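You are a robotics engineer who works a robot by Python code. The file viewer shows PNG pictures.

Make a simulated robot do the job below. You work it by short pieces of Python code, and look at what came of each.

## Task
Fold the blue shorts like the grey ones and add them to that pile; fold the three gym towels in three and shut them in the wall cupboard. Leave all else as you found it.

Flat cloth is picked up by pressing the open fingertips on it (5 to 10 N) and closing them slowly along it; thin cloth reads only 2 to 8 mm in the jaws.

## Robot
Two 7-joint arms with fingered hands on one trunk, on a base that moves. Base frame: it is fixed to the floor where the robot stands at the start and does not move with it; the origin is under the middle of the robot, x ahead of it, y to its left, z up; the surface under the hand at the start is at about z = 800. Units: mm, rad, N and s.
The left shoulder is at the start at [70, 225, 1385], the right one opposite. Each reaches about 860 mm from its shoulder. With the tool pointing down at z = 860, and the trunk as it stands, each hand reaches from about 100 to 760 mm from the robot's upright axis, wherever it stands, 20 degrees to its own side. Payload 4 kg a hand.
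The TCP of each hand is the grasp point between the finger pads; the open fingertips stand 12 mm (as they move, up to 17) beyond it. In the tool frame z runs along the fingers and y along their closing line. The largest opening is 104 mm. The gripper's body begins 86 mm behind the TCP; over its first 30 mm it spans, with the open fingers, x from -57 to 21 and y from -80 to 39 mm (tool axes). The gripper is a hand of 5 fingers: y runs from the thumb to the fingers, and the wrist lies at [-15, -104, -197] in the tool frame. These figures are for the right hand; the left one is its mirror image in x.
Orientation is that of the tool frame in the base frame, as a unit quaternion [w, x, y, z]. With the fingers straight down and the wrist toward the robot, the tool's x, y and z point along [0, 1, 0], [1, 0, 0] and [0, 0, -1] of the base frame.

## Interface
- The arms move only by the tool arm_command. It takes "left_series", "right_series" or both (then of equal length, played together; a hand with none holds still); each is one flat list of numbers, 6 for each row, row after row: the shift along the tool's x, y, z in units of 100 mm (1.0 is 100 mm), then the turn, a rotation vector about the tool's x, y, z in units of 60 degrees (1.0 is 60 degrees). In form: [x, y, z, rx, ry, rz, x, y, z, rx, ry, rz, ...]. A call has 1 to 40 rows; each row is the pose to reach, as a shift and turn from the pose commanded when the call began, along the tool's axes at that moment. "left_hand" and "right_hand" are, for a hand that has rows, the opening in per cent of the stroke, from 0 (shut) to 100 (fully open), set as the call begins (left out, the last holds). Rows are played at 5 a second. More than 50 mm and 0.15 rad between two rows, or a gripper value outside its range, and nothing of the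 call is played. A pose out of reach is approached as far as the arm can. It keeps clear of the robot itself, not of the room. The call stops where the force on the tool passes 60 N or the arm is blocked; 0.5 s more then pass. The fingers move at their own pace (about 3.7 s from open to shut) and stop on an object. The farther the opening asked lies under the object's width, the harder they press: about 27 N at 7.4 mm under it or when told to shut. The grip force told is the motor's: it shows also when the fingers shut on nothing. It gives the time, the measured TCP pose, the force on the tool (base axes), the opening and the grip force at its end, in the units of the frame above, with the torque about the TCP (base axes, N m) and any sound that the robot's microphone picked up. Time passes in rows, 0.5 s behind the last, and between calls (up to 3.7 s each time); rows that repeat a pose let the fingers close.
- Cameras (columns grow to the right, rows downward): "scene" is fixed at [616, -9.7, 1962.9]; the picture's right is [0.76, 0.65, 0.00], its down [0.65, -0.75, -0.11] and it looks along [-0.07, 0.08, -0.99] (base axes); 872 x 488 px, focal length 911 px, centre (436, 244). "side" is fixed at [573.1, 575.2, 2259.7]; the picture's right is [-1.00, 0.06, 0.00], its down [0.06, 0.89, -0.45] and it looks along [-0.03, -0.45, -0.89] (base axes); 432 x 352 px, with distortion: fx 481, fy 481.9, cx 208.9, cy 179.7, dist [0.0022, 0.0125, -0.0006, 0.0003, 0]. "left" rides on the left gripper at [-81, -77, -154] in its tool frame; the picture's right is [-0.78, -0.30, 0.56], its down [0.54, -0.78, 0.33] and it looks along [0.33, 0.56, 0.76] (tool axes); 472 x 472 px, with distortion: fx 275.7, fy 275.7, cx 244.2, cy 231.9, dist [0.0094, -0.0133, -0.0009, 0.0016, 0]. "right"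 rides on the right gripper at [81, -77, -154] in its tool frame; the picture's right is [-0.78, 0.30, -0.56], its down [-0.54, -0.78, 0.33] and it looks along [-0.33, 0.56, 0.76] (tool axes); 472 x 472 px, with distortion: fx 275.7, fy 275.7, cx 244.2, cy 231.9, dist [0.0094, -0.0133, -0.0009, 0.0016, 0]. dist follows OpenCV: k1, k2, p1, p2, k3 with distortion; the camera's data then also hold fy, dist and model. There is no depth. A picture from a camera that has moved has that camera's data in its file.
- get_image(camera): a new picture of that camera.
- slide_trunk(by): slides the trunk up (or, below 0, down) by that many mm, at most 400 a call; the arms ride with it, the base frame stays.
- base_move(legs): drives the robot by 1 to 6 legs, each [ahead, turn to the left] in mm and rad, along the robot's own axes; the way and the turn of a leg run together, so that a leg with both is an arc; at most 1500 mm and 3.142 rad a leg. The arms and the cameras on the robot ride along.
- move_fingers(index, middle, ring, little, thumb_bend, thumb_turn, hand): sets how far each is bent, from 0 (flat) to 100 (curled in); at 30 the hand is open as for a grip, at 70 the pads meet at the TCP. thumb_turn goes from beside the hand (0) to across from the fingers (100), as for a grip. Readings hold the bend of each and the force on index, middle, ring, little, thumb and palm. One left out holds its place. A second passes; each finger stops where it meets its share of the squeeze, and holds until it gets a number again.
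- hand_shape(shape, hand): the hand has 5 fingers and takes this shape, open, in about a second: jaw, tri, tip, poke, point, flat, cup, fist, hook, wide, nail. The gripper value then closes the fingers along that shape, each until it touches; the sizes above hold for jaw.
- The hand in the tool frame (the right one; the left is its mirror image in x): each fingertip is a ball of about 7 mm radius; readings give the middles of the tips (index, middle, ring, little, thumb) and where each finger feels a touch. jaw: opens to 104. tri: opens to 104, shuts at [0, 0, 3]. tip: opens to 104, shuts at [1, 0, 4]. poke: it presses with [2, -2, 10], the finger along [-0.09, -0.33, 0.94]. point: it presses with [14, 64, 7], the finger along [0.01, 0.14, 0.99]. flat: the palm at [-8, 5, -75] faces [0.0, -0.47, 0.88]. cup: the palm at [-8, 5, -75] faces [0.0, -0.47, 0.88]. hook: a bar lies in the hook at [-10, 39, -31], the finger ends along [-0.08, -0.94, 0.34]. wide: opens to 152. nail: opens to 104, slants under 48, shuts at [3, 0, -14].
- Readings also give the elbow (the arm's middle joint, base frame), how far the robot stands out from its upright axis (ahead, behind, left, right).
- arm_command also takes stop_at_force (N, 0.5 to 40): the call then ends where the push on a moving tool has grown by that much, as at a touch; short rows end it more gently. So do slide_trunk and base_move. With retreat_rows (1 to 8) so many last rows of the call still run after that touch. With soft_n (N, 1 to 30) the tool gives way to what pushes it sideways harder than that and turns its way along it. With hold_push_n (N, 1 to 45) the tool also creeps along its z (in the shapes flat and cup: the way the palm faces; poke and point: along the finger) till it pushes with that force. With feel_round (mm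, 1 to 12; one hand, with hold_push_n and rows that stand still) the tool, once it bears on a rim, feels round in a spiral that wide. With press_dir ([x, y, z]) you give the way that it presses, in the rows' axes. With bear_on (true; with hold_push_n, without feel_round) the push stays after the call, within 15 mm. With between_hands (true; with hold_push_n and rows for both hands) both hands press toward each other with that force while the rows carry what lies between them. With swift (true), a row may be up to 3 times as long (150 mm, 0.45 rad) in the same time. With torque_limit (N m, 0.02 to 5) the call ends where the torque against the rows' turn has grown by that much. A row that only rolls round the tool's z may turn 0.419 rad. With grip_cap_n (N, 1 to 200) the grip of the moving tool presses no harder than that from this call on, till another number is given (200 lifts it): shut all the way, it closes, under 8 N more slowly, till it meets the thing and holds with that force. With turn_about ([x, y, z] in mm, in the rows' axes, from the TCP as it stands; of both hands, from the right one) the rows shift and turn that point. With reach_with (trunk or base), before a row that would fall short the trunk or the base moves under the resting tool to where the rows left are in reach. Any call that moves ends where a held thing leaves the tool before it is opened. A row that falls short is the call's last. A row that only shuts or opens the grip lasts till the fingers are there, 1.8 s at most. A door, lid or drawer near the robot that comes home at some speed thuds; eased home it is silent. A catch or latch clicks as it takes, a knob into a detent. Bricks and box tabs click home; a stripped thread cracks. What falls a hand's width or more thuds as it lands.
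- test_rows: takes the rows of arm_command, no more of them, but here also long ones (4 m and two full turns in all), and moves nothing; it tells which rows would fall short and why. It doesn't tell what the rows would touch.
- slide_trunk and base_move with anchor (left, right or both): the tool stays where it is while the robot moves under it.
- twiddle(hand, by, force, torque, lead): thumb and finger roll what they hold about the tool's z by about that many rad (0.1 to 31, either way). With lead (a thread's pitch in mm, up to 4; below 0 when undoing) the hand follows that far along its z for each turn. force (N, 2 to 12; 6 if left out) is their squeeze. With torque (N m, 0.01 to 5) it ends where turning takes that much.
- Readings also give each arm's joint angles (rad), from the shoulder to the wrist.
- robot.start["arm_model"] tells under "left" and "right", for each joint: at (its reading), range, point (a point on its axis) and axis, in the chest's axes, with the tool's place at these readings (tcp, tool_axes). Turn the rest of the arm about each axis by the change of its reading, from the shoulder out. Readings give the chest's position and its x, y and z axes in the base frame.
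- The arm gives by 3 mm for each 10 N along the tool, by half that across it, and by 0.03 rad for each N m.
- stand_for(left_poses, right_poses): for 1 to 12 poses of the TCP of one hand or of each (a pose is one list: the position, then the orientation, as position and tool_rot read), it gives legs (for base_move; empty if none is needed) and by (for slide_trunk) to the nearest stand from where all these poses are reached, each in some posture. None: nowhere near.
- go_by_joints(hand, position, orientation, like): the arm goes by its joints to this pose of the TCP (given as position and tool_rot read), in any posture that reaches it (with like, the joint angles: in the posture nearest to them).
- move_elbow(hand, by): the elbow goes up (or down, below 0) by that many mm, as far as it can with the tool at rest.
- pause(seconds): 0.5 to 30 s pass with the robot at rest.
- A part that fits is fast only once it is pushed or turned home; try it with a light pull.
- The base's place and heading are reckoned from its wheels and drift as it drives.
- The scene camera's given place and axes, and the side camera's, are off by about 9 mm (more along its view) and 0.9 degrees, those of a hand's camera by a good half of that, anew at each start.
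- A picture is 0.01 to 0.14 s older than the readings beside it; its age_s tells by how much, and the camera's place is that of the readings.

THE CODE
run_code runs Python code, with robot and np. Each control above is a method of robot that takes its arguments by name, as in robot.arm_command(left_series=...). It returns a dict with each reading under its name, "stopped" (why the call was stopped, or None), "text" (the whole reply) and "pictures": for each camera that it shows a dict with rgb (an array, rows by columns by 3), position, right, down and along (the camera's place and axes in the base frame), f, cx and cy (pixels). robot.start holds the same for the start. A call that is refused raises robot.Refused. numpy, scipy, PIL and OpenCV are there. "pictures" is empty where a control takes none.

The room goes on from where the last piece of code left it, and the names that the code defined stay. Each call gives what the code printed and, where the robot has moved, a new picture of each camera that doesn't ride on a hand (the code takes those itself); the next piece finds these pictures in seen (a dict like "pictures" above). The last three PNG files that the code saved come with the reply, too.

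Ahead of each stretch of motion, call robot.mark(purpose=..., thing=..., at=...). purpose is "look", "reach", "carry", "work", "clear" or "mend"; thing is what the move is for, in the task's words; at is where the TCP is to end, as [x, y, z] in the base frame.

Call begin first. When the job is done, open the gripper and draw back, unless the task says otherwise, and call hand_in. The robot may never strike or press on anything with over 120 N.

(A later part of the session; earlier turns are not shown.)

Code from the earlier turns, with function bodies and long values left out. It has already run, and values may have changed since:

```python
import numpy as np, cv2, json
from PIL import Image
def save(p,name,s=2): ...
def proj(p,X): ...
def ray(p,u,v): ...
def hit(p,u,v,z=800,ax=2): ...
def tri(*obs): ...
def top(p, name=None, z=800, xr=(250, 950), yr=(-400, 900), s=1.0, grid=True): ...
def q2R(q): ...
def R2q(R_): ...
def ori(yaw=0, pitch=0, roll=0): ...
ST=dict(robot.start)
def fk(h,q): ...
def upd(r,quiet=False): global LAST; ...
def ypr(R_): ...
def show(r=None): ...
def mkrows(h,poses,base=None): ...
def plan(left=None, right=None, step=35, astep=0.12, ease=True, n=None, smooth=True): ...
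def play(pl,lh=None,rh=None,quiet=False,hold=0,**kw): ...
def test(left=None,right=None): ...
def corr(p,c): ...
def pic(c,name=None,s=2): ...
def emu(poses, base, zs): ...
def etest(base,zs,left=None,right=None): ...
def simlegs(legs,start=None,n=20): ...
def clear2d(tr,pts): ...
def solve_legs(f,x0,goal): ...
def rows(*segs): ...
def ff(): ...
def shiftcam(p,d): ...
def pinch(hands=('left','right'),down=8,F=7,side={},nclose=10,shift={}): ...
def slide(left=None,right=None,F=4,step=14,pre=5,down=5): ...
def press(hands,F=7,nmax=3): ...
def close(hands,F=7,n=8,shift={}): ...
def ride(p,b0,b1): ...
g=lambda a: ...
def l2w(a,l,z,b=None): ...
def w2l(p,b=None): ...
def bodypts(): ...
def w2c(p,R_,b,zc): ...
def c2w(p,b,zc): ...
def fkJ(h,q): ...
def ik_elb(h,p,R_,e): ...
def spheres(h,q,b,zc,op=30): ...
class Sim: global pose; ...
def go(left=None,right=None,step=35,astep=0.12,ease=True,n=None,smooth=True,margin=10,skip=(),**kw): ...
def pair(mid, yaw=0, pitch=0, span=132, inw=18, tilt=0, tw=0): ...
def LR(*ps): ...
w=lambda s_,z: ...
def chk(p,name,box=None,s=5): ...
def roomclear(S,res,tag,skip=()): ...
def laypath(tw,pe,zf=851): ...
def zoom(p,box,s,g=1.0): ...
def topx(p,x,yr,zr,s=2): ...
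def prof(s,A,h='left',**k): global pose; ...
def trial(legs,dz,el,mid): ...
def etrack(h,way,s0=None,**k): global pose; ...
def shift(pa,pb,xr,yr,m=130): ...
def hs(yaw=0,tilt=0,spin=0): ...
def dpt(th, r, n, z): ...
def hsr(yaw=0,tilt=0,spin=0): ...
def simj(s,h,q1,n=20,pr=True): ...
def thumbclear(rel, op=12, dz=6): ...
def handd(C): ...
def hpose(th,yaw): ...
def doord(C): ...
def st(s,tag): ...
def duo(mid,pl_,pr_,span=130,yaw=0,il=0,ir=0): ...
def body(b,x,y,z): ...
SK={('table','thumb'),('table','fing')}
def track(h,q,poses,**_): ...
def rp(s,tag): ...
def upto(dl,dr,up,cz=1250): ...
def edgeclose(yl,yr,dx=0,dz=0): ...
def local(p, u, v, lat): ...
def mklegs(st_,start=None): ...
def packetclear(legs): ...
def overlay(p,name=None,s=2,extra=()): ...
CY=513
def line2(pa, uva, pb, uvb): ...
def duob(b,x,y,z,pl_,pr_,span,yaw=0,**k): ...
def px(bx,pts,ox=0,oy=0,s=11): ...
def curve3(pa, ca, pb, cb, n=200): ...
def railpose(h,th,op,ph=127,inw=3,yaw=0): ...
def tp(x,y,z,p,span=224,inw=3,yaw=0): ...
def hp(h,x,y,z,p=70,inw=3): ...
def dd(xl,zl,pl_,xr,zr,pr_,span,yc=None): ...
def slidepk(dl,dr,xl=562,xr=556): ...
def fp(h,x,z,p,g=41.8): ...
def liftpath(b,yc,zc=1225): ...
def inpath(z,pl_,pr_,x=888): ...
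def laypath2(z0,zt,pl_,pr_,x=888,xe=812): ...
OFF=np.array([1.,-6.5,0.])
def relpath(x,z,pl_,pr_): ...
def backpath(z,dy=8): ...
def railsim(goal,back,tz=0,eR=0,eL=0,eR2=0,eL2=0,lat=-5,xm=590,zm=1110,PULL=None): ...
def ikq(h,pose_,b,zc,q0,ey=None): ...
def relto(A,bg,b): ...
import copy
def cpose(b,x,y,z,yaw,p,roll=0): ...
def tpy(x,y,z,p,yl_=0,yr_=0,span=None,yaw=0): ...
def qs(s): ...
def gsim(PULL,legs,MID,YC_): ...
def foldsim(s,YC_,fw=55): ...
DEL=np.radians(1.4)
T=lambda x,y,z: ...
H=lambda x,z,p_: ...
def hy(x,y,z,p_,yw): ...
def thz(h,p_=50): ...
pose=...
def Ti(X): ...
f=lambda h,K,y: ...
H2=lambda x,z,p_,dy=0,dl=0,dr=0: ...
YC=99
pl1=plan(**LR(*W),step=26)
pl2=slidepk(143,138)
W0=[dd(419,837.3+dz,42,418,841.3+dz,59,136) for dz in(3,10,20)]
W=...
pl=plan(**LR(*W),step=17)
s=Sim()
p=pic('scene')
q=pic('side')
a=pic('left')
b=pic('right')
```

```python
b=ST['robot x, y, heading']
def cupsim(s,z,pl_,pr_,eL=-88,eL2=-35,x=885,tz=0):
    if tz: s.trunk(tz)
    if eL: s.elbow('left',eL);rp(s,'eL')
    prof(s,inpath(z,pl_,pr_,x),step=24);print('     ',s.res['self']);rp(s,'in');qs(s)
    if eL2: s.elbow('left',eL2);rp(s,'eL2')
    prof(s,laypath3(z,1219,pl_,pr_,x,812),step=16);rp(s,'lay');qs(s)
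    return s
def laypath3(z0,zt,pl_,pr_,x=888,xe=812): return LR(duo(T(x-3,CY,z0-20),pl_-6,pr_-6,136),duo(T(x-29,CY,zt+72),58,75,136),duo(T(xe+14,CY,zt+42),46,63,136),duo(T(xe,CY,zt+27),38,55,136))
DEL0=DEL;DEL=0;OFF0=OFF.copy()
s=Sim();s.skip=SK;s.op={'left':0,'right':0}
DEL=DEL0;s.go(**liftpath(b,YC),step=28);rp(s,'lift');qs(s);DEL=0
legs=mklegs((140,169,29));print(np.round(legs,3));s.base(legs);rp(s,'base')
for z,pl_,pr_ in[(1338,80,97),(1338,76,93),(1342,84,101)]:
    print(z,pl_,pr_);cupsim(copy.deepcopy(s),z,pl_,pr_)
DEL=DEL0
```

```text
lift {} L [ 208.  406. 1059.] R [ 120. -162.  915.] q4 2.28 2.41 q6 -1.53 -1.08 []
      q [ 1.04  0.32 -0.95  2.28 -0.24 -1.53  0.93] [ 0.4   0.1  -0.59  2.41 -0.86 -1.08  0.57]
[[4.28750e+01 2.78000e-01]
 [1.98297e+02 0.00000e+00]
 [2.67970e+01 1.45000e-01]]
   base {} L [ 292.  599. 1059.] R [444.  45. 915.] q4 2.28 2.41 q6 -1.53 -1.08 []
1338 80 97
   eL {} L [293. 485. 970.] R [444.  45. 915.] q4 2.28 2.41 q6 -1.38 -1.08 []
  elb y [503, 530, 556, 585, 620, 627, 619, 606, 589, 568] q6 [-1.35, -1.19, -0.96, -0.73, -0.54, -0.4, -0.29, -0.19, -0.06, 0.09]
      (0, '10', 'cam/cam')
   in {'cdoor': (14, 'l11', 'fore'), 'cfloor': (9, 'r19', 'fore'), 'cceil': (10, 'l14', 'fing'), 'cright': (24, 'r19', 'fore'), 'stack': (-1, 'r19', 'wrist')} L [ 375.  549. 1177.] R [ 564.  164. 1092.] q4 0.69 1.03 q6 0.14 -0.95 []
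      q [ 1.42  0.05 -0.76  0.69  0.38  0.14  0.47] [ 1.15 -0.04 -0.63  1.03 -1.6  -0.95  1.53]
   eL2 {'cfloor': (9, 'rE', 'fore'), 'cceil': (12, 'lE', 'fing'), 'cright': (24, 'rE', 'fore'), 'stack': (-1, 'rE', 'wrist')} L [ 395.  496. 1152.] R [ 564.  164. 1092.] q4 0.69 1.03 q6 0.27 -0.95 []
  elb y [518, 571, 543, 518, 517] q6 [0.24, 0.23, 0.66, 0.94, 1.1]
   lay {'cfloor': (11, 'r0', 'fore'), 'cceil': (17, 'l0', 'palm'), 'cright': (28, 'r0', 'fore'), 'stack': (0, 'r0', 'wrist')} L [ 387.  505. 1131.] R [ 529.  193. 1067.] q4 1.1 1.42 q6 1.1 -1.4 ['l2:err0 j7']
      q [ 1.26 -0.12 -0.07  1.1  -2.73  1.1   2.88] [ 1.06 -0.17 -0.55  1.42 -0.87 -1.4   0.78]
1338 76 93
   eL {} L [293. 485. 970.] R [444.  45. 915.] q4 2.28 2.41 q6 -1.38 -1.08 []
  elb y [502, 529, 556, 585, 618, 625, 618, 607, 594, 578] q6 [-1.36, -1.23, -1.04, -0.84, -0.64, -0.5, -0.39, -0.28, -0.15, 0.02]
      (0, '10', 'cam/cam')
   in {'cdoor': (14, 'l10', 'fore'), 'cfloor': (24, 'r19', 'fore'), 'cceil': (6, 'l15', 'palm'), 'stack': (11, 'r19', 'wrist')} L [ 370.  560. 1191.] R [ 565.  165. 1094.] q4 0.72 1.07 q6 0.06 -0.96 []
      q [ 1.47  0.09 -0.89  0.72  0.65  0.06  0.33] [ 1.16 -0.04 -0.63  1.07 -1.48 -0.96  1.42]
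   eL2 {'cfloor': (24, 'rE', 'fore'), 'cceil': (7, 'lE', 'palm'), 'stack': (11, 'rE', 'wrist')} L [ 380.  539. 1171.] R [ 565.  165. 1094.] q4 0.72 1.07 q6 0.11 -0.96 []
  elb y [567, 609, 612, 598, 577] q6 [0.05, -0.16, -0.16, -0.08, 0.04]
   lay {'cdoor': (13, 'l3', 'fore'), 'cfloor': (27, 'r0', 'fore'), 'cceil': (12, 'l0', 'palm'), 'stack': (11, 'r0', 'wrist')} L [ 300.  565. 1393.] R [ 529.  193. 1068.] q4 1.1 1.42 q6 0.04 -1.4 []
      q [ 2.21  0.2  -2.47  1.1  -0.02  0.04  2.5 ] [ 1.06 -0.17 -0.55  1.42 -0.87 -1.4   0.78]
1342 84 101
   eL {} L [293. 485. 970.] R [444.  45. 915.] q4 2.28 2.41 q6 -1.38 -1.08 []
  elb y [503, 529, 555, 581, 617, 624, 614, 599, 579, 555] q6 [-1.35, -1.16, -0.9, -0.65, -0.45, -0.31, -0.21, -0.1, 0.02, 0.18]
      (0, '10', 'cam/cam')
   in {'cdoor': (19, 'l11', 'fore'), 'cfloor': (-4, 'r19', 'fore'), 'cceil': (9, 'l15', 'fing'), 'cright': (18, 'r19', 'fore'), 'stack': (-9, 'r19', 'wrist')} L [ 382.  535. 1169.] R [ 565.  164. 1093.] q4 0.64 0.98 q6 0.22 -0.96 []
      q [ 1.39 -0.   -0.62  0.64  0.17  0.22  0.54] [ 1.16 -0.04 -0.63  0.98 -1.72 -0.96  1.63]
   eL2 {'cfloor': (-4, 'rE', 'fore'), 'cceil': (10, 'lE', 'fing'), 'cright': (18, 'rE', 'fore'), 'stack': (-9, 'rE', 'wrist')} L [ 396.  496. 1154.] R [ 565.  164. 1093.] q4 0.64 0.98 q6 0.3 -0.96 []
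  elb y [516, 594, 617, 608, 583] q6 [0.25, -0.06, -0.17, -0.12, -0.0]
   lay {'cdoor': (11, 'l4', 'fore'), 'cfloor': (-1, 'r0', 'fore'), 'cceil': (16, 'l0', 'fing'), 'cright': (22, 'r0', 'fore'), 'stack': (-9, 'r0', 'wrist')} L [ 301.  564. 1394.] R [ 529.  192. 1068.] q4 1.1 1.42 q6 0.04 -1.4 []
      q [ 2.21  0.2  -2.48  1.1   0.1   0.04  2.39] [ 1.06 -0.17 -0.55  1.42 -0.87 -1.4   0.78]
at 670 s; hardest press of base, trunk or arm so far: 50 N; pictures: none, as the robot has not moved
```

```python
DEL=0
s0_=Sim();s0_.skip=SK;s0_.op={'left':0,'right':0}
DEL=DEL0;s0_.go(**liftpath(b,YC),step=28);DEL=0;s0_.res={}
for st__,tz in[((175,175,27),0),((170,195,22),0),((185,185,25),0),((185,185,25),-30)]:
    s=copy.deepcopy(s0_);legs=mklegs(st__);print(st__,tz,np.round(legs,2).tolist());s.base(legs);rp(s,'base')
    cupsim(s,1334,76,93,x=882,eL2=0,tz=tz)
DEL=DEL0
```

```text
(175, 175, 27) 0 [[48.47, 0.26], [224.2, 0.0], [30.3, 0.13]]
   base {} L [ 342.  599. 1059.] R [475.  40. 915.] q4 2.28 2.41 q6 -1.53 -1.08 []
   eL {} L [340. 485. 970.] R [475.  40. 915.] q4 2.28 2.41 q6 -1.38 -1.08 []
  elb y [503, 532, 562, 592, 624, 633, 627, 616, 605, 595] q6 [-1.37, -1.28, -1.13, -0.95, -0.75, -0.61, -0.51, -0.42, -0.31, -0.2]
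      (0, '10', 'cam/cam')
   in {'cdoor': (13, 'l11', 'fore'), 'cfloor': (23, 'r19', 'fore'), 'cceil': (10, 'l15', 'palm'), 'cright': (26, 'r19', 'fore'), 'stack': (10, 'r19', 'wrist')} L [ 392.  581. 1127.] R [ 594.  155. 1082.] q4 1.1 1.2 q6 -0.17 -1.04 []
      q [ 1.26  0.18 -0.6   1.1   0.53 -0.17  0.21] [ 1.12 -0.04 -0.72  1.2  -1.4  -1.04  1.32]
  elb y [595, 609, 627, 638, 642] q6 [-0.2, -0.39, -0.63, -0.82, -0.95]
   lay {'cdoor': (-20, 'l8', 'upper'), 'cfloor': (26, 'r0', 'fore'), 'cceil': (16, 'l0', 'palm'), 'stack': (10, 'r0', 'wrist')} L [ 358.  630. 1155.] R [ 563.  187. 1067.] q4 1.35 1.5 q6 -0.95 -1.51 []
      q [ 1.34  0.37 -0.73  1.35  0.81 -0.95  0.25] [ 1.06 -0.17 -0.66  1.5  -0.84 -1.51  0.79]
(170, 195, 22) 0 [[48.89, 0.34], [226.1, 0.0], [30.55, -0.04]]
   base {} L [ 374.  603. 1059.] R [458.  34. 915.] q4 2.28 2.41 q6 -1.53 -1.08 []
   eL {} L [362. 489. 970.] R [458.  34. 915.] q4 2.28 2.41 q6 -1.38 -1.08 []
  elb y [507, 533, 562, 587, 621, 645, 640, 631, 620, 609, 602] q6 [-1.38, -1.34, -1.24, -1.09, -0.93, -0.73, -0.64, -0.54, -0.45, -0.34, -0.27]
      (0, '11', 'cam/cam')
   in {'cdoor': (11, 'l13', 'fore'), 'cfloor': (23, 'r20', 'fore'), 'cceil': (10, 'l16', 'palm'), 'cright': (28, 'r20', 'fore'), 'stack': (10, 'r20', 'wrist')} L [ 408.  590. 1103.] R [ 585.  152. 1094.] q4 1.23 1.15 q6 -0.27 -1.05 []
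      q [ 1.18  0.22 -0.48  1.23  0.42 -0.27  0.23] [ 1.16 -0.08 -0.8   1.15 -1.36 -1.05  1.38]
  elb y [604, 619, 636, 647, 651] q6 [-0.3, -0.5, -0.73, -0.92, -1.06]
   lay {'cdoor': (-15, 'l8', 'upper'), 'cfloor': (26, 'r0', 'fore'), 'cceil': (16, 'l0', 'palm'), 'stack': (10, 'r0', 'wrist')} L [ 379.  639. 1132.] R [ 562.  177. 1079.] q4 1.46 1.47 q6 -1.06 -1.51 []
      q [ 1.26  0.4  -0.59  1.46  0.7  -1.06  0.26] [ 1.1  -0.18 -0.75  1.47 -0.75 -1.51  0.85]
(185, 185, 25) 0 [[50.52, 0.28], [233.65, 0.0], [31.57, 0.07]]
   base {} L [ 367.  603. 1059.] R [481.  40. 915.] q4 2.28 2.41 q6 -1.53 -1.08 []
   eL {} L [361. 489. 970.] R [481.  40. 915.] q4 2.28 2.41 q6 -1.38 -1.08 []
  elb y [507, 535, 564, 592, 627, 639, 633, 622, 611, 601] q6 [-1.38, -1.33, -1.2, -1.03, -0.84, -0.68, -0.58, -0.49, -0.39, -0.28]
      (1, '16', 'cam/cam')
   in {'cdoor': (13, 'l12', 'fore'), 'cfloor': (22, 'r19', 'fore'), 'cceil': (10, 'l15', 'palm'), 'cright': (25, 'r19', 'fore'), 'stack': (10, 'r19', 'wrist')} L [ 406.  587. 1105.] R [ 602.  153. 1081.] q4 1.23 1.24 q6 -0.25 -1.06 []
      q [ 1.19  0.2  -0.51  1.23  0.47 -0.25  0.2 ] [ 1.12 -0.05 -0.76  1.24 -1.36 -1.06  1.31]
  elb y [601, 615, 632, 643, 647] q6 [-0.29, -0.48, -0.72, -0.91, -1.04]
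   lay {'cdoor': (-15, 'l8', 'upper'), 'cfloor': (25, 'r0', 'fore'), 'cceil': (16, 'l0', 'palm'), 'cright': (28, 'r0', 'fore'), 'stack': (10, 'r0', 'wrist')} L [ 375.  635. 1135.] R [ 573.  185. 1069.] q4 1.46 1.52 q6 -1.04 -1.55 []
      q [ 1.27  0.38 -0.62  1.46  0.74 -1.04  0.25] [ 1.07 -0.18 -0.71  1.52 -0.81 -1.55  0.8 ]
(185, 185, 25) -30 [[50.52, 0.28], [233.65, 0.0], [31.57, 0.07]]
   base {} L [ 367.  603. 1059.] R [481.  40. 915.] q4 2.28 2.41 q6 -1.53 -1.08 []
   eL {} L [361. 489. 940.] R [481.  40. 885.] q4 2.28 2.41 q6 -1.38 -1.08 []
  elb y [506, 527, 552, 576, 605, 628, 626, 617, 607, 597, 591] q6 [-1.39, -1.38, -1.31, -1.19, -1.03, -0.82, -0.71, -0.61, -0.51, -0.39, -0.31]
      (1, '17', 'cam/cam')
   in {'cdoor': (23, 'l13', 'fore'), 'cfloor': (20, 'r20', 'fore'), 'cceil': (10, 'l16', 'palm'), 'cright': (23, 'r20', 'fore'), 'stack': (10, 'r20', 'wrist')} L [ 417.  579. 1090.] R [ 610.  155. 1072.] q4 1.2 1.23 q6 -0.31 -1.07 []
      q [ 1.23  0.16 -0.45  1.2   0.55 -0.31  0.08] [ 1.19 -0.04 -0.78  1.23 -1.29 -1.07  1.26]
  elb y [592, 602, 616, 627, 631] q6 [-0.35, -0.55, -0.8, -0.99, -1.13]
   lay {'cdoor': (2, 'l8', 'fore'), 'cfloor': (23, 'r0', 'fore'), 'cceil': (16, 'l0', 'palm'), 'cright': (27, 'r0', 'fore'), 'stack': (10, 'r0', 'wrist')} L [ 394.  619. 1112.] R [ 583.  189. 1063.] q4 1.41 1.5 q6 -1.13 -1.58 []
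      q [ 1.3   0.31 -0.51  1.41  0.7  -1.13  0.18] [ 1.15 -0.18 -0.71  1.5  -0.76 -1.58  0.78]
at 670 s; hardest press of base, trunk or arm so far: 50 N; pictures: none, as the robot has not moved
```

```python
DEL=0
def inA(z,pl_,pr_): return LR(duo(T(655,440,z-30),pl_-3,pr_-3,136,10),duo(T(690,500,z),pl_,pr_,136,1))
def inB(z,pl_,pr_,x): return LR(duo(T(760,CY,z+1),pl_,pr_,136),duo(T(x,CY,z),pl_,pr_,136))
for st__ in[(180,180,26)]:
  for e1,e2 in[(-88,-50),(-110,-70)]:
    s=copy.deepcopy(s0_);legs=mklegs(st__);s.base(legs);rp(s,'base')
    s.elbow('left',e1);rp(s,'e1');prof(s,inA(1334,76,93),step=24);rp(s,'A');s.elbow('left',e2);rp(s,'e2');prof(s,inB(1334,76,93,882),step=24);rp(s,'B');qs(s)
    prof(s,laypath3(1334,1217,76,93,882,810),step=16);rp(s,'lay');qs(s)
DEL=DEL0
robot.mark(purpose='carry',thing='green gym towel',at=[810,513,1244])
r=play(plan(**liftpath(b,YC),step=28))
print(ST['left_joint angles'],ST['right_joint angles'])
a=pic('left');b_=pic('right')
Image.fromarray(np.hstack([zoom(a,(0,0,472,472),2,.8),zoom(b_,(0,0,472,472),2,.8)])).save('b.png')
```

```text
base {} L [ 355.  601. 1059.] R [478.  40. 915.] q4 2.28 2.41 q6 -1.53 -1.08 []
   e1 {} L [350. 487. 970.] R [478.  40. 915.] q4 2.28 2.41 q6 -1.38 -1.08 []
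  elb y [505, 535, 567, 602, 629] q6 [-1.37, -1.28, -1.1, -0.93, -0.72]
   A {'cdoor': (20, 'l9', 'fore')} L [ 300.  623. 1026.] R [ 536.  172. 1013.] q4 2.02 1.78 q6 -0.67 -1.23 []
   e2 {'cdoor': (22, 'lE', 'fore')} L [363. 513. 993.] R [ 536.  172. 1013.] q4 2.02 1.78 q6 -0.88 -1.23 []
  elb y [526, 531, 531, 531, 535] q6 [-0.86, -0.76, -0.65, -0.53, -0.4]
   B {'cfloor': (23, 'r9', 'fore'), 'cceil': (11, 'l7', 'palm'), 'cright': (26, 'r9', 'fore'), 'stack': (10, 'r9', 'wrist')} L [ 423.  525. 1091.] R [ 596.  156. 1079.] q4 1.16 1.22 q6 -0.37 -1.04 []
      q [ 1.14 -0.02 -0.18  1.16  0.81 -0.37 -0.48] [ 1.11 -0.05 -0.73  1.22 -1.39 -1.04  1.31]
  elb y [534, 529, 534, 542, 549] q6 [-0.41, -0.63, -0.89, -1.1, -1.24]
   lay {'cfloor': (26, 'r0', 'fore'), 'cceil': (16, 'l0', 'palm'), 'stack': (10, 'r8', 'tip')} L [ 417.  537. 1091.] R [ 567.  185. 1066.] q4 1.42 1.52 q6 -1.24 -1.53 []
      q [ 1.14  0.01 -0.13  1.42  0.45 -1.24 -0.13] [ 1.06 -0.18 -0.69  1.52 -0.83 -1.53  0.8 ]
   base {} L [ 355.  601. 1059.] R [478.  40. 915.] q4 2.28 2.41 q6 -1.53 -1.08 []
   e1 {} L [346. 432. 953.] R [478.  40. 915.] q4 2.28 2.41 q6 -1.31 -1.08 []
  elb y [450, 481, 516, 556, 589] q6 [-1.3, -1.24, -1.1, -0.96, -0.79]
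   A {} L [ 324.  584. 1006.] R [ 536.  172. 1013.] q4 2.02 1.78 q6 -0.74 -1.23 []
   e2 {} L [362. 514. 993.] R [ 536.  172. 1013.] q4 2.02 1.78 q6 -0.88 -1.23 []
  elb y [527, 532, 532, 532, 536] q6 [-0.86, -0.76, -0.65, -0.53, -0.4]
   B {'cfloor': (23, 'r9', 'fore'), 'cceil': (11, 'l7', 'palm'), 'cright': (26, 'r9', 'fore'), 'stack': (10, 'r9', 'wrist')} L [ 423.  526. 1091.] R [ 596.  156. 1079.] q4 1.16 1.22 q6 -0.37 -1.04 []
      q [ 1.14 -0.02 -0.18  1.16  0.8  -0.37 -0.48] [ 1.11 -0.05 -0.73  1.22 -1.39 -1.04  1.31]
  elb y [535, 530, 535, 543, 550] q6 [-0.41, -0.63, -0.89, -1.1, -1.24]
   lay {'cfloor': (26, 'r0', 'fore'), 'cceil': (16, 'l0', 'palm'), 'stack': (10, 'r8', 'tip')} L [ 417.  538. 1091.] R [ 567.  185. 1066.] q4 1.42 1.52 q6 -1.24 -1.53 []
      q [ 1.14  0.02 -0.14  1.42  0.46 -1.24 -0.13] [ 1.06 -0.18 -0.69  1.52 -0.83 -1.53  0.8 ]
t 674.2 stopped: None base [-114.5, 65.8, 0.083] chest z 1210.6
  left [427.6, 124.3, 1221.7] ypr [-4.7 57.8 -0.3] F [1.3, -0.5, 2.5] open 0.0 grip 27.3 elb [209.0, 413.0, 1062.0]
  right [416.0, -11.2, 1222.3] ypr [-4.1 75.1 -0.2] F [-0.2, 1.3, -0.6] open 0.0 grip 26.9 elb [141.0, -194.0, 928.0]
  extra {"left joints allow a turn about the tool's z of": [5.236, -1.047], "right joints allow a turn about the tool's z of": [0.524, -4.189], 'hardest press of base, trunk or arm so far': '50 N', 'stops so far': 2}
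[1.044, 0.344, -0.963, 2.285, -0.227, -1.525, 0.96] [0.473, 0.202, -0.667, 2.409, -0.869, -1.171, 0.667]
at 675 s; hardest press of base, trunk or arm so far: 50 N; pictures: scene, side, b.png
```

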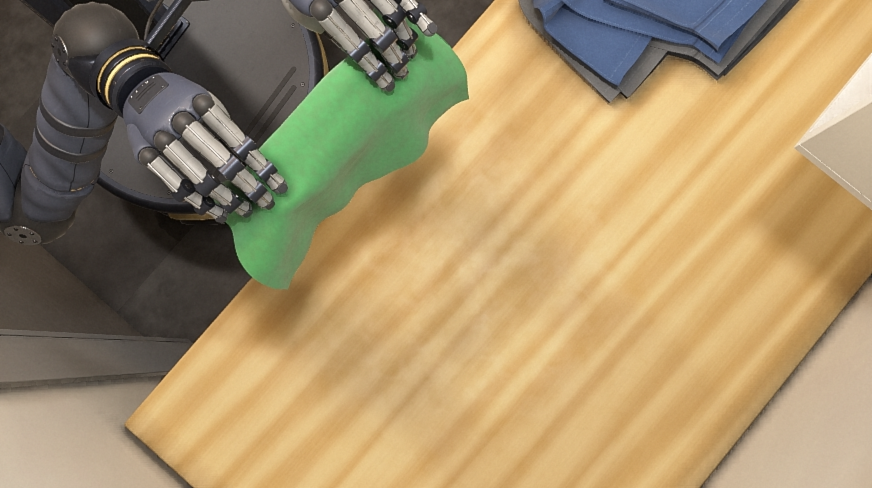

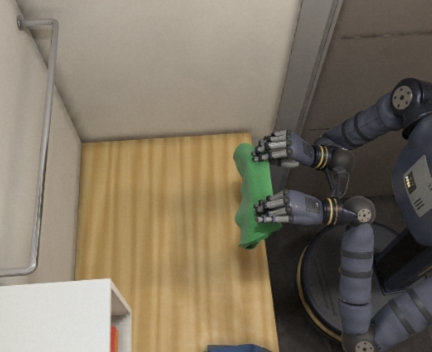

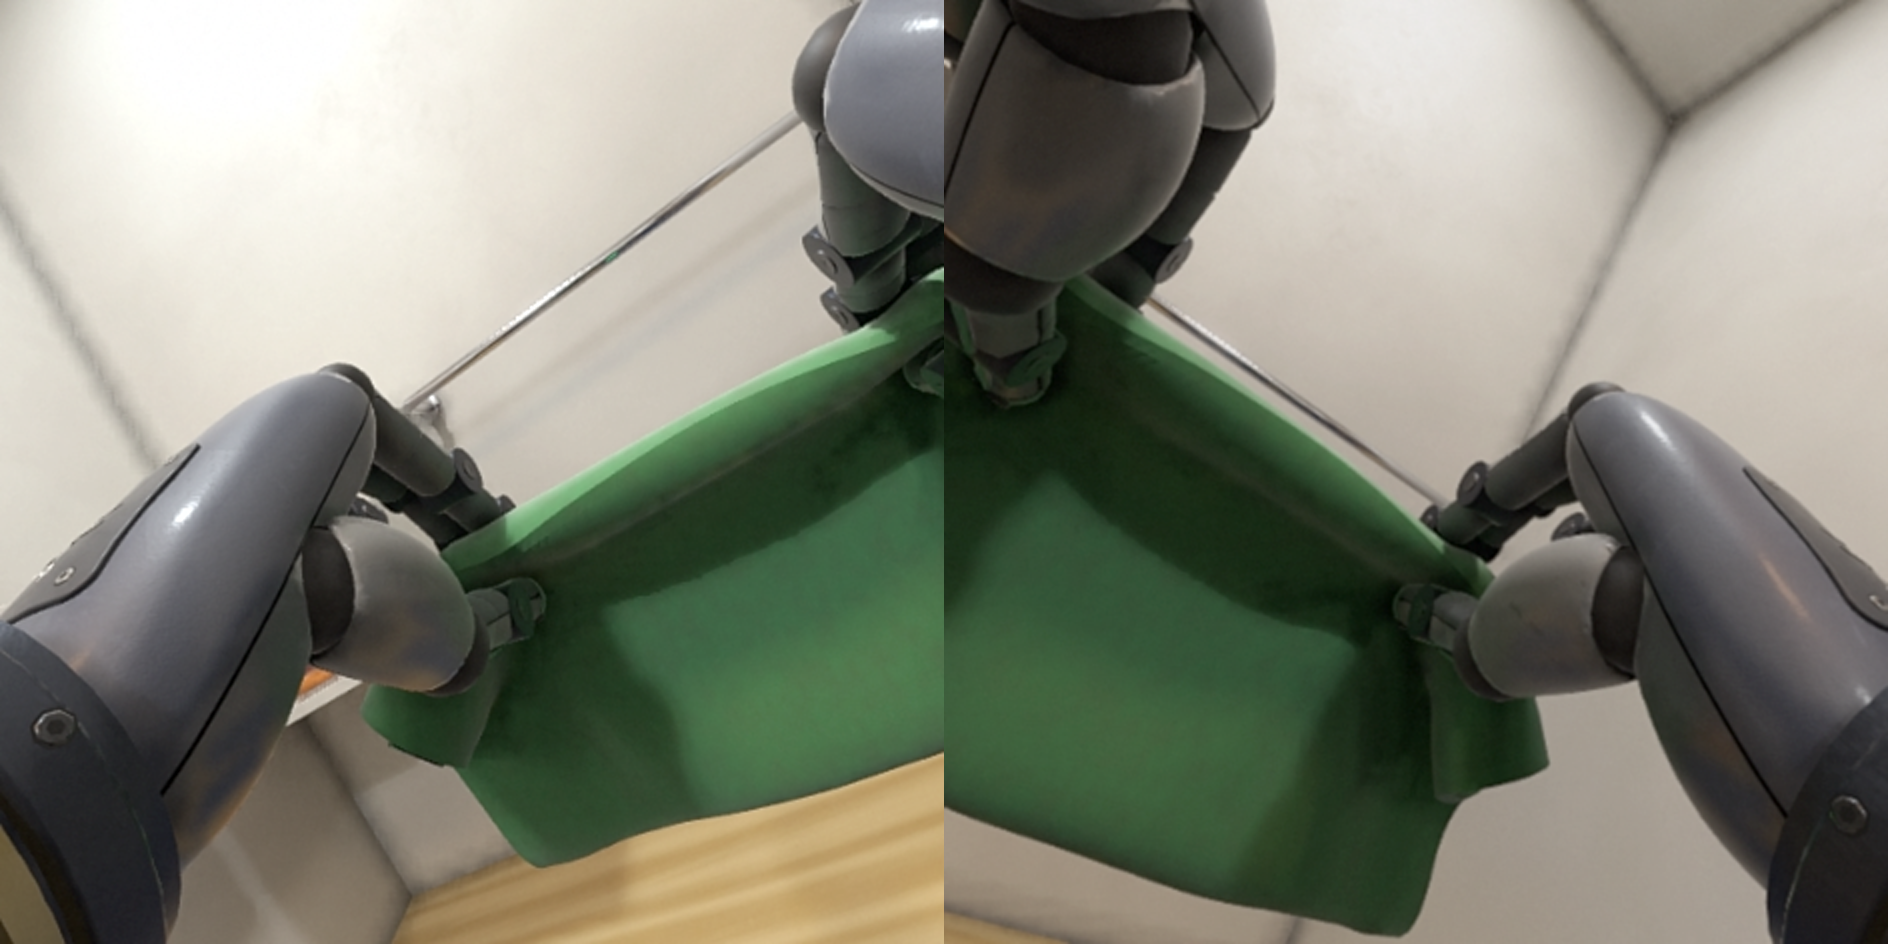

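```python
DEL=0
for st__ in[(180,180,26),(160,172,26),(140,161,26),(150,175,27)]:
    legs=mklegs(st__);s=Sim();s.skip=SK;s.base(legs);print(st__,np.round(legs,2).tolist(),packetclear(legs),s.p['left'][0].round(),s.p['right'][0].round());rp(s,'base')
print('hang',[local(a,u/2,v/2,l).tolist() for u,v,l in[(545,865,128),(740,808,45)]],[local(b_,(u-944)/2,v/2,l).tolist() for u,v,l in[(1400,935,-128),(1100,860,-10)]])
print(curve3(a,[(370,404),(420,391),(470,377)],b_,[(1,395),(50,420),(130,445),(225,467)]),pose('left')[0])
```

```text
(180, 180, 26) [[49.49, 0.27], [228.91, 0.0], [30.93, 0.1]] {'cfloor': 0, 'cright': 0, 'stack': 36} [ 661.  418. 1222.] [ 699.  288. 1222.]
   base {} L [ 350.  609. 1062.] R [508.  18. 928.] q4 2.28 2.41 q6 -1.52 -1.17 []
(160, 172, 26) [[46.04, 0.27], [212.95, 0.0], [28.78, 0.11]] {'cfloor': 18, 'cright': 18, 'stack': 58} [ 641.  410. 1222.] [ 679.  280. 1222.]
   base {} L [ 330.  601. 1062.] R [488.  10. 928.] q4 2.28 2.41 q6 -1.52 -1.17 []
(140, 161, 26) [[42.44, 0.25], [196.27, 0.0], [26.52, 0.12]] {'cfloor': 40, 'cright': 40, 'stack': 80} [ 621.  399. 1222.] [ 659.  269. 1222.]
   base {} L [ 310.  590. 1062.] R [468.  -1. 928.] q4 2.28 2.41 q6 -1.52 -1.17 []
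(150, 175, 27) [[44.71, 0.29], [206.78, 0.0], [27.94, 0.1]] {'cfloor': 26, 'cright': 26, 'stack': 67} [ 627.  422. 1222.] [ 667.  292. 1222.]
   base {} L [ 312.  607. 1062.] R [481.  19. 928.] q4 2.28 2.41 q6 -1.52 -1.17 []
hang [[15.0, 128.0, -110.0], [4.0, 45.0, -105.0]] [[24.0, -128.0, -114.0], [-46.0, -10.0, -90.0]]
[(array([ 388.3,   85.9, 1137. ]), [9.3, 9.3]), (array([ 431.8,   70.8, 1110.8]), [0.1, 0.1]), (array([ 430.3,   42.2, 1108.3]), [0.1, 0.1])] [ 427.6  124.3 1221.7]
at 675 s; hardest press of base, trunk or arm so far: 50 N; pictures: none, as the robot has not moved
```

```python
STAND=(180,180,26);bgc=(STAND[0]+OFF[0],STAND[1]+OFF[1],np.radians(STAND[2]))
b=ST['robot x, y, heading']
for tgt_ in[(650,455,1310,6),(655,480,1325,3)]:
    A=relto(duo(T(*tgt_[:3]),73,90,136,tgt_[3]),bgc,b)
    s=Sim();s.skip=SK;s.op={'left':0,'right':0};s.elbow('left',-100);rp(s,'e1');prof(s,LR(A),step=26);print(s.res['self']);rp(s,'A0');qs(s)
    legs=mklegs(STAND)
    old=pose;pose=lambda h_:s.p[h_]
    try: print(packetclear(legs))
    finally: pose=old
    s.base(legs);rp(s,'base');s.elbow('left',-40);rp(s,'e2')
    prof(s,LR(duo(T(695,506,1335),76,93,136,0.5),duo(T(770,CY,1336),76,93,136),duo(T(882,CY,1335),76,93,136)),step=24);rp(s,'B');qs(s)
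    prof(s,laypath3(1335,1217,76,93,882,810),step=16);rp(s,'lay');qs(s)
```

```text
e1 {} L [152. 285. 960.] R [ 140. -193.  928.] q4 2.28 2.41 q6 -1.34 -1.17 []
  elb y [306, 349, 394] q6 [-1.32, -1.18, -1.01]
(1, '0', 'cam/cam')
   A0 {} L [158. 392. 985.] R [190. -80. 972.] q4 2.29 2.06 q6 -0.97 -1.21 []
      q [ 0.73  0.25 -0.26  2.29  0.19 -0.97  0.34] [ 0.71 -0.12 -0.88  2.06 -1.37 -1.21  0.71]
{'cdoor': 86, 'cright': 28, 'stack': 73}
   base {} L [312. 570. 985.] R [514. 142. 972.] q4 2.29 2.06 q6 -0.97 -1.21 []
   e2 {} L [350. 478. 966.] R [514. 142. 972.] q4 2.29 2.06 q6 -1.05 -1.21 []
  elb y [499, 532, 542, 542, 540, 541, 544] q6 [-1.03, -0.92, -0.8, -0.69, -0.57, -0.44, -0.35]
   B {'cfloor': (23, 'r12', 'fore'), 'cceil': (10, 'l10', 'palm'), 'cright': (26, 'r12', 'fore'), 'stack': (10, 'r12', 'wrist')} L [ 421.  532. 1093.] R [ 598.  154. 1082.] q4 1.16 1.22 q6 -0.35 -1.05 []
      q [ 1.15  0.   -0.22  1.16  0.79 -0.35 -0.42] [ 1.12 -0.04 -0.74  1.22 -1.38 -1.05  1.31]
  elb y [542, 537, 543, 552, 558] q6 [-0.39, -0.62, -0.87, -1.08, -1.23]
   lay {'cfloor': (26, 'r0', 'fore'), 'cceil': (15, 'l0', 'palm'), 'cright': (29, 'r0', 'fore'), 'stack': (10, 'r8', 'tip')} L [ 413.  546. 1092.] R [ 567.  185. 1066.] q4 1.42 1.52 q6 -1.23 -1.53 []
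      q [ 1.14  0.05 -0.17  1.42  0.48 -1.23 -0.1 ] [ 1.06 -0.18 -0.69  1.52 -0.83 -1.53  0.8 ]
   e1 {} L [152. 285. 960.] R [ 140. -193.  928.] q4 2.28 2.41 q6 -1.34 -1.17 []
  elb y [305, 347, 396, 426] q6 [-1.32, -1.2, -1.03, -0.91]
(1, '0', 'cam/cam')
   A0 {} L [ 163.  414. 1001.] R [210. -61. 999.] q4 2.2 1.93 q6 -0.91 -1.29 []
      q [ 0.78  0.32 -0.2   2.2   0.37 -0.91  0.29] [ 0.82 -0.17 -0.91  1.93 -1.39 -1.29  0.72]
{'cdoor': 64, 'cright': 28, 'cleft': 76, 'stack': 81}
   base {} L [ 310.  592. 1001.] R [525. 167. 999.] q4 2.2 1.93 q6 -0.91 -1.29 []
   e2 {} L [356. 506. 983.] R [525. 167. 999.] q4 2.2 1.93 q6 -1.04 -1.29 []
  elb y [522, 536, 536, 535, 535, 538] q6 [-1.01, -0.86, -0.75, -0.64, -0.52, -0.39]
   B {'cfloor': (22, 'r11', 'fore'), 'cceil': (10, 'l9', 'palm'), 'cright': (25, 'r11', 'fore'), 'stack': (10, 'r11', 'wrist')} L [ 422.  528. 1092.] R [ 601.  152. 1084.] q4 1.16 1.22 q6 -0.36 -1.06 []
      q [ 1.15 -0.01 -0.19  1.16  0.8  -0.36 -0.46] [ 1.13 -0.04 -0.76  1.22 -1.36 -1.06  1.32]
  elb y [537, 532, 538, 546, 552] q6 [-0.41, -0.63, -0.88, -1.09, -1.24]
   lay {'cfloor': (26, 'r0', 'fore'), 'cceil': (15, 'l0', 'palm'), 'cright': (29, 'r0', 'fore'), 'stack': (10, 'r8', 'tip')} L [ 416.  540. 1091.] R [ 567.  185. 1066.] q4 1.42 1.52 q6 -1.24 -1.53 []
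      q [ 1.14  0.03 -0.15  1.42  0.46 -1.24 -0.12] [ 1.06 -0.18 -0.69  1.52 -0.83 -1.53  0.8 ]
at 675 s; hardest press of base, trunk or arm so far: 50 N; pictures: none, as the robot has not moved
```

```python
A=relto(duo(T(645,455,1312),73,90,136,5),bgc,b)
upd(robot.move_elbow(hand='left',by=-100),True)
r=play(plan(**LR(A),step=26))
legs=[[float(u),float(v)] for u,v in mklegs((STAND[0],STAND[1]+4,STAND[2]-0.7))];print(legs,packetclear(legs))
s=Sim();s.skip=SK;s.op={'left':0,'right':0};s.base(legs);print(s.res);rp(s,'base')
```

```text
t 677.9 stopped: None base [-114.5, 65.8, 0.083] chest z 1210.5
  left [437.5, 219.4, 1311.7] ypr [-15.9  73.    0.1] F [1.1, 1.7, 3.9] open 0.0 grip 27.0 elb [153.0, 446.0, 1010.0]
  right [398.7, 88.0, 1312.9] ypr [-16.1  89.7   0.2] F [0.7, 1.7, 0.0] open 0.0 grip 27.9 elb [233.0, -108.0, 1009.0]
  extra {"left joints allow a turn about the tool's z of": [5.411, -0.873], "right joints allow a turn about the tool's z of": [0.698, -4.189], 'hardest press of base, trunk or arm so far': '50 N', 'stops so far': 2}
[[49.71358538485067, 0.28370485259131867], [229.92533240493432, 0.0], [31.07099086553167, 0.07486344816324736]] {'cdoor': 89, 'cright': 34, 'stack': 79}
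{'Lwall': (62, 'lB30', 'upper'), 'Rwall': (170, 'rB0', 'upper'), 'frame': (163, 'rB0', 'upper'), 'door': (200, 'rB0', 'upper'), 'back': (302, 'rB30', 'tip'), 'table': (161, 'rB30', 'upper'), 'handle': (108, 'lB30', 'fore'), 'rail': (227, 'rB30', 'tip'), 'cdoor': (50, 'lB30', 'fore'), 'cfloor': (150, 'rB30', 'tip'), 'cceil': (104, 'rB30', 'tip'), 'cright': (73, 'rB30', 'tip'), 'cleft': (151, 'lB30', 'tip'), 'cback': (282, 'rB30', 'tip'), 'pile': (127, 'lB20', 'upper'), 'stack': (134, 'rB30', 'tip'), 'self': (-1, 'B30', 'cam/cam')}
   base {'self': (-1, 'B30', 'cam/cam')} L [ 292.  622. 1010.] R [ 562.  132. 1010.] q4 2.3 2.06 q6 -0.94 -1.44 []
at 678 s; hardest press of base, trunk or arm so far: 50 N; pictures: scene, side
```

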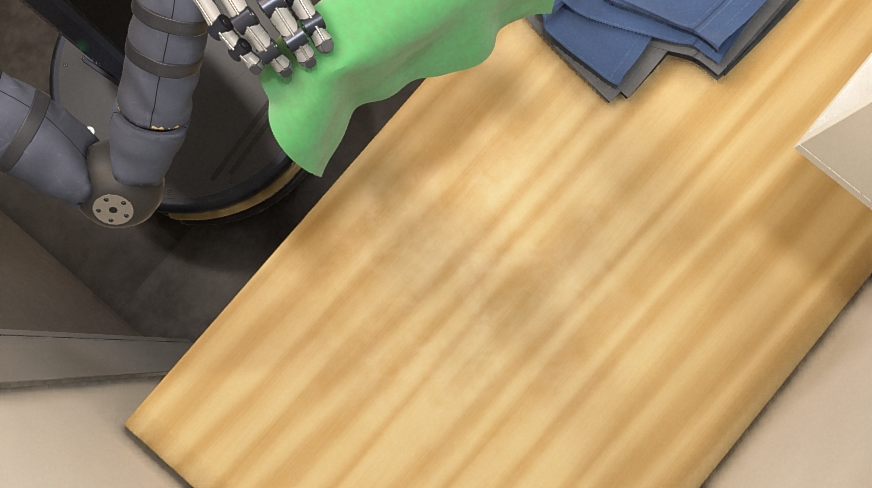

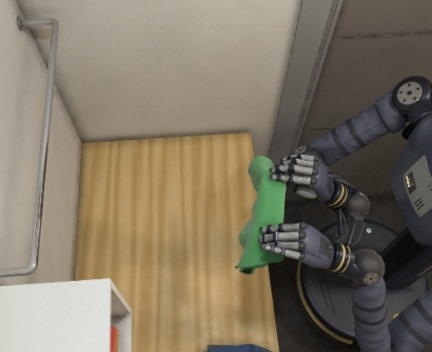

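```python
upd(robot.base_move(legs=legs))
a=pic('left');b_=pic('right')
Image.fromarray(np.hstack([overlay(a),overlay(b_)])).save('a.png')
try: chk(pic('side'),'b.png',s=7)
except Exception as e: print(e)
```

```text
t 682.3 stopped: None base [186.7, 170.1, 0.44] chest z 1210.6
  left [641.4, 509.4, 1312.7] ypr [ 4.6 73.  -0. ] F [1.1, 0.3, 4.3] open 0.0 grip 26.5 elb [297.0, 622.0, 1011.0]
  right [651.6, 373.3, 1312.7] ypr [ 4.5 89.9  0.2] F [-0.9, 2.1, -0.1] open 0.0 grip 26.8 elb [566.0, 132.0, 1009.0]
  extra {'hardest press of base, trunk or arm so far': '50 N', 'stops so far': 2}
box (114, 242, 212, 352) mm/px 0.28
at 684 s; hardest press of base, trunk or arm so far: 50 N; pictures: scene, side, a.png, b.png
```

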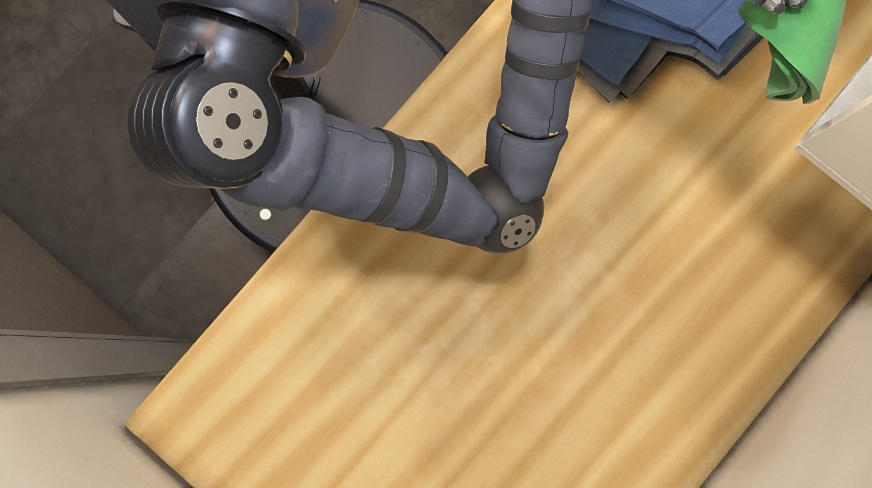

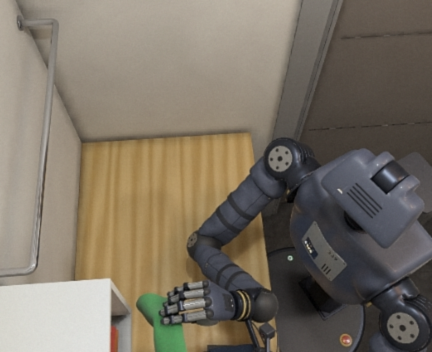

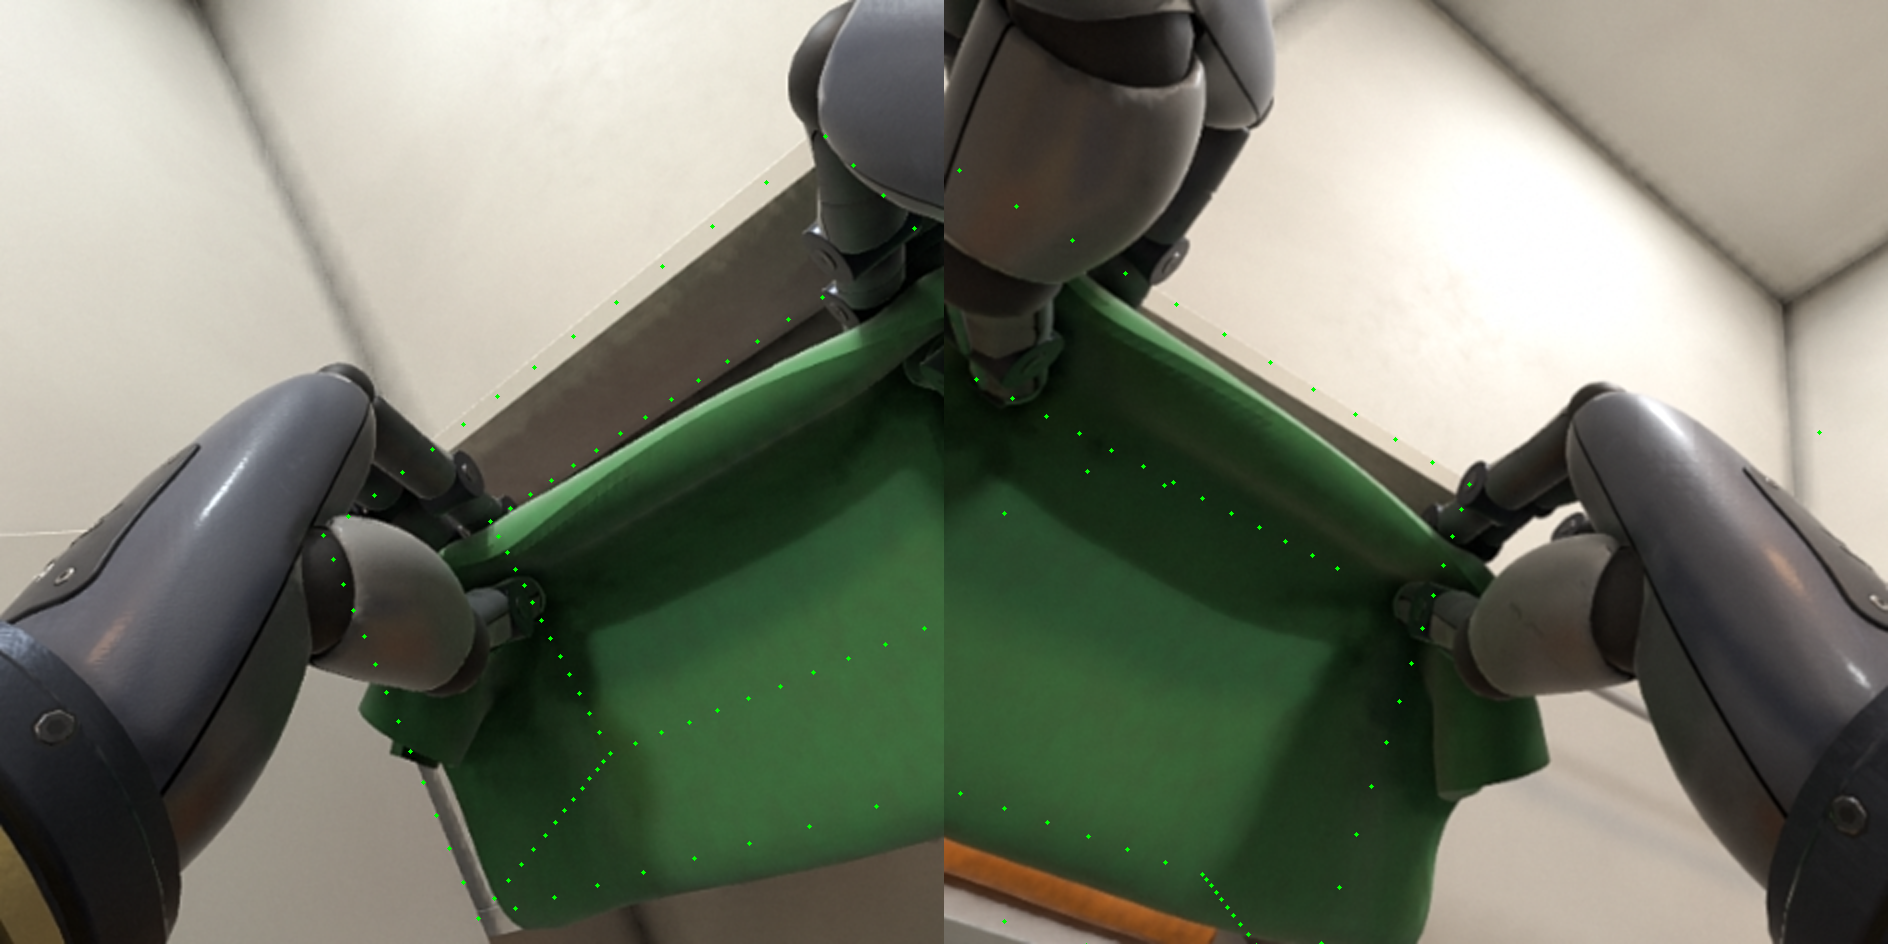

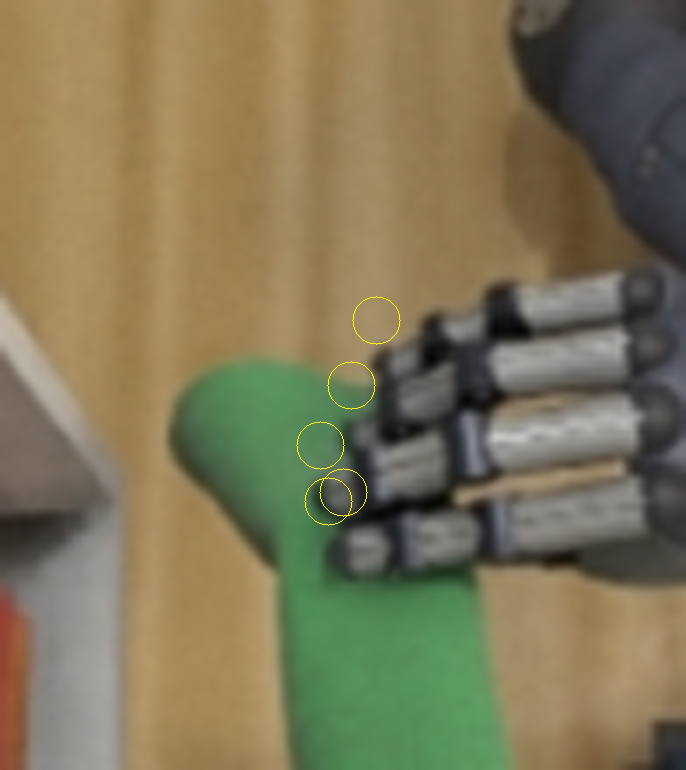

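```python
Image.fromarray(np.hstack([zoom(a,(190,372,290,472),8,.8),zoom(a,(215,60,415,260),4,.8)])).save('a.png')
Image.fromarray(np.hstack([zoom(b_,(0,372,200,472),6,.7),zoom(b_,(100,140,260,270),4.615,.8)[:600]])).save('b.png')
```

```text
at 684 s; hardest press of base, trunk or arm so far: 50 N; pictures: a.png, b.png
```

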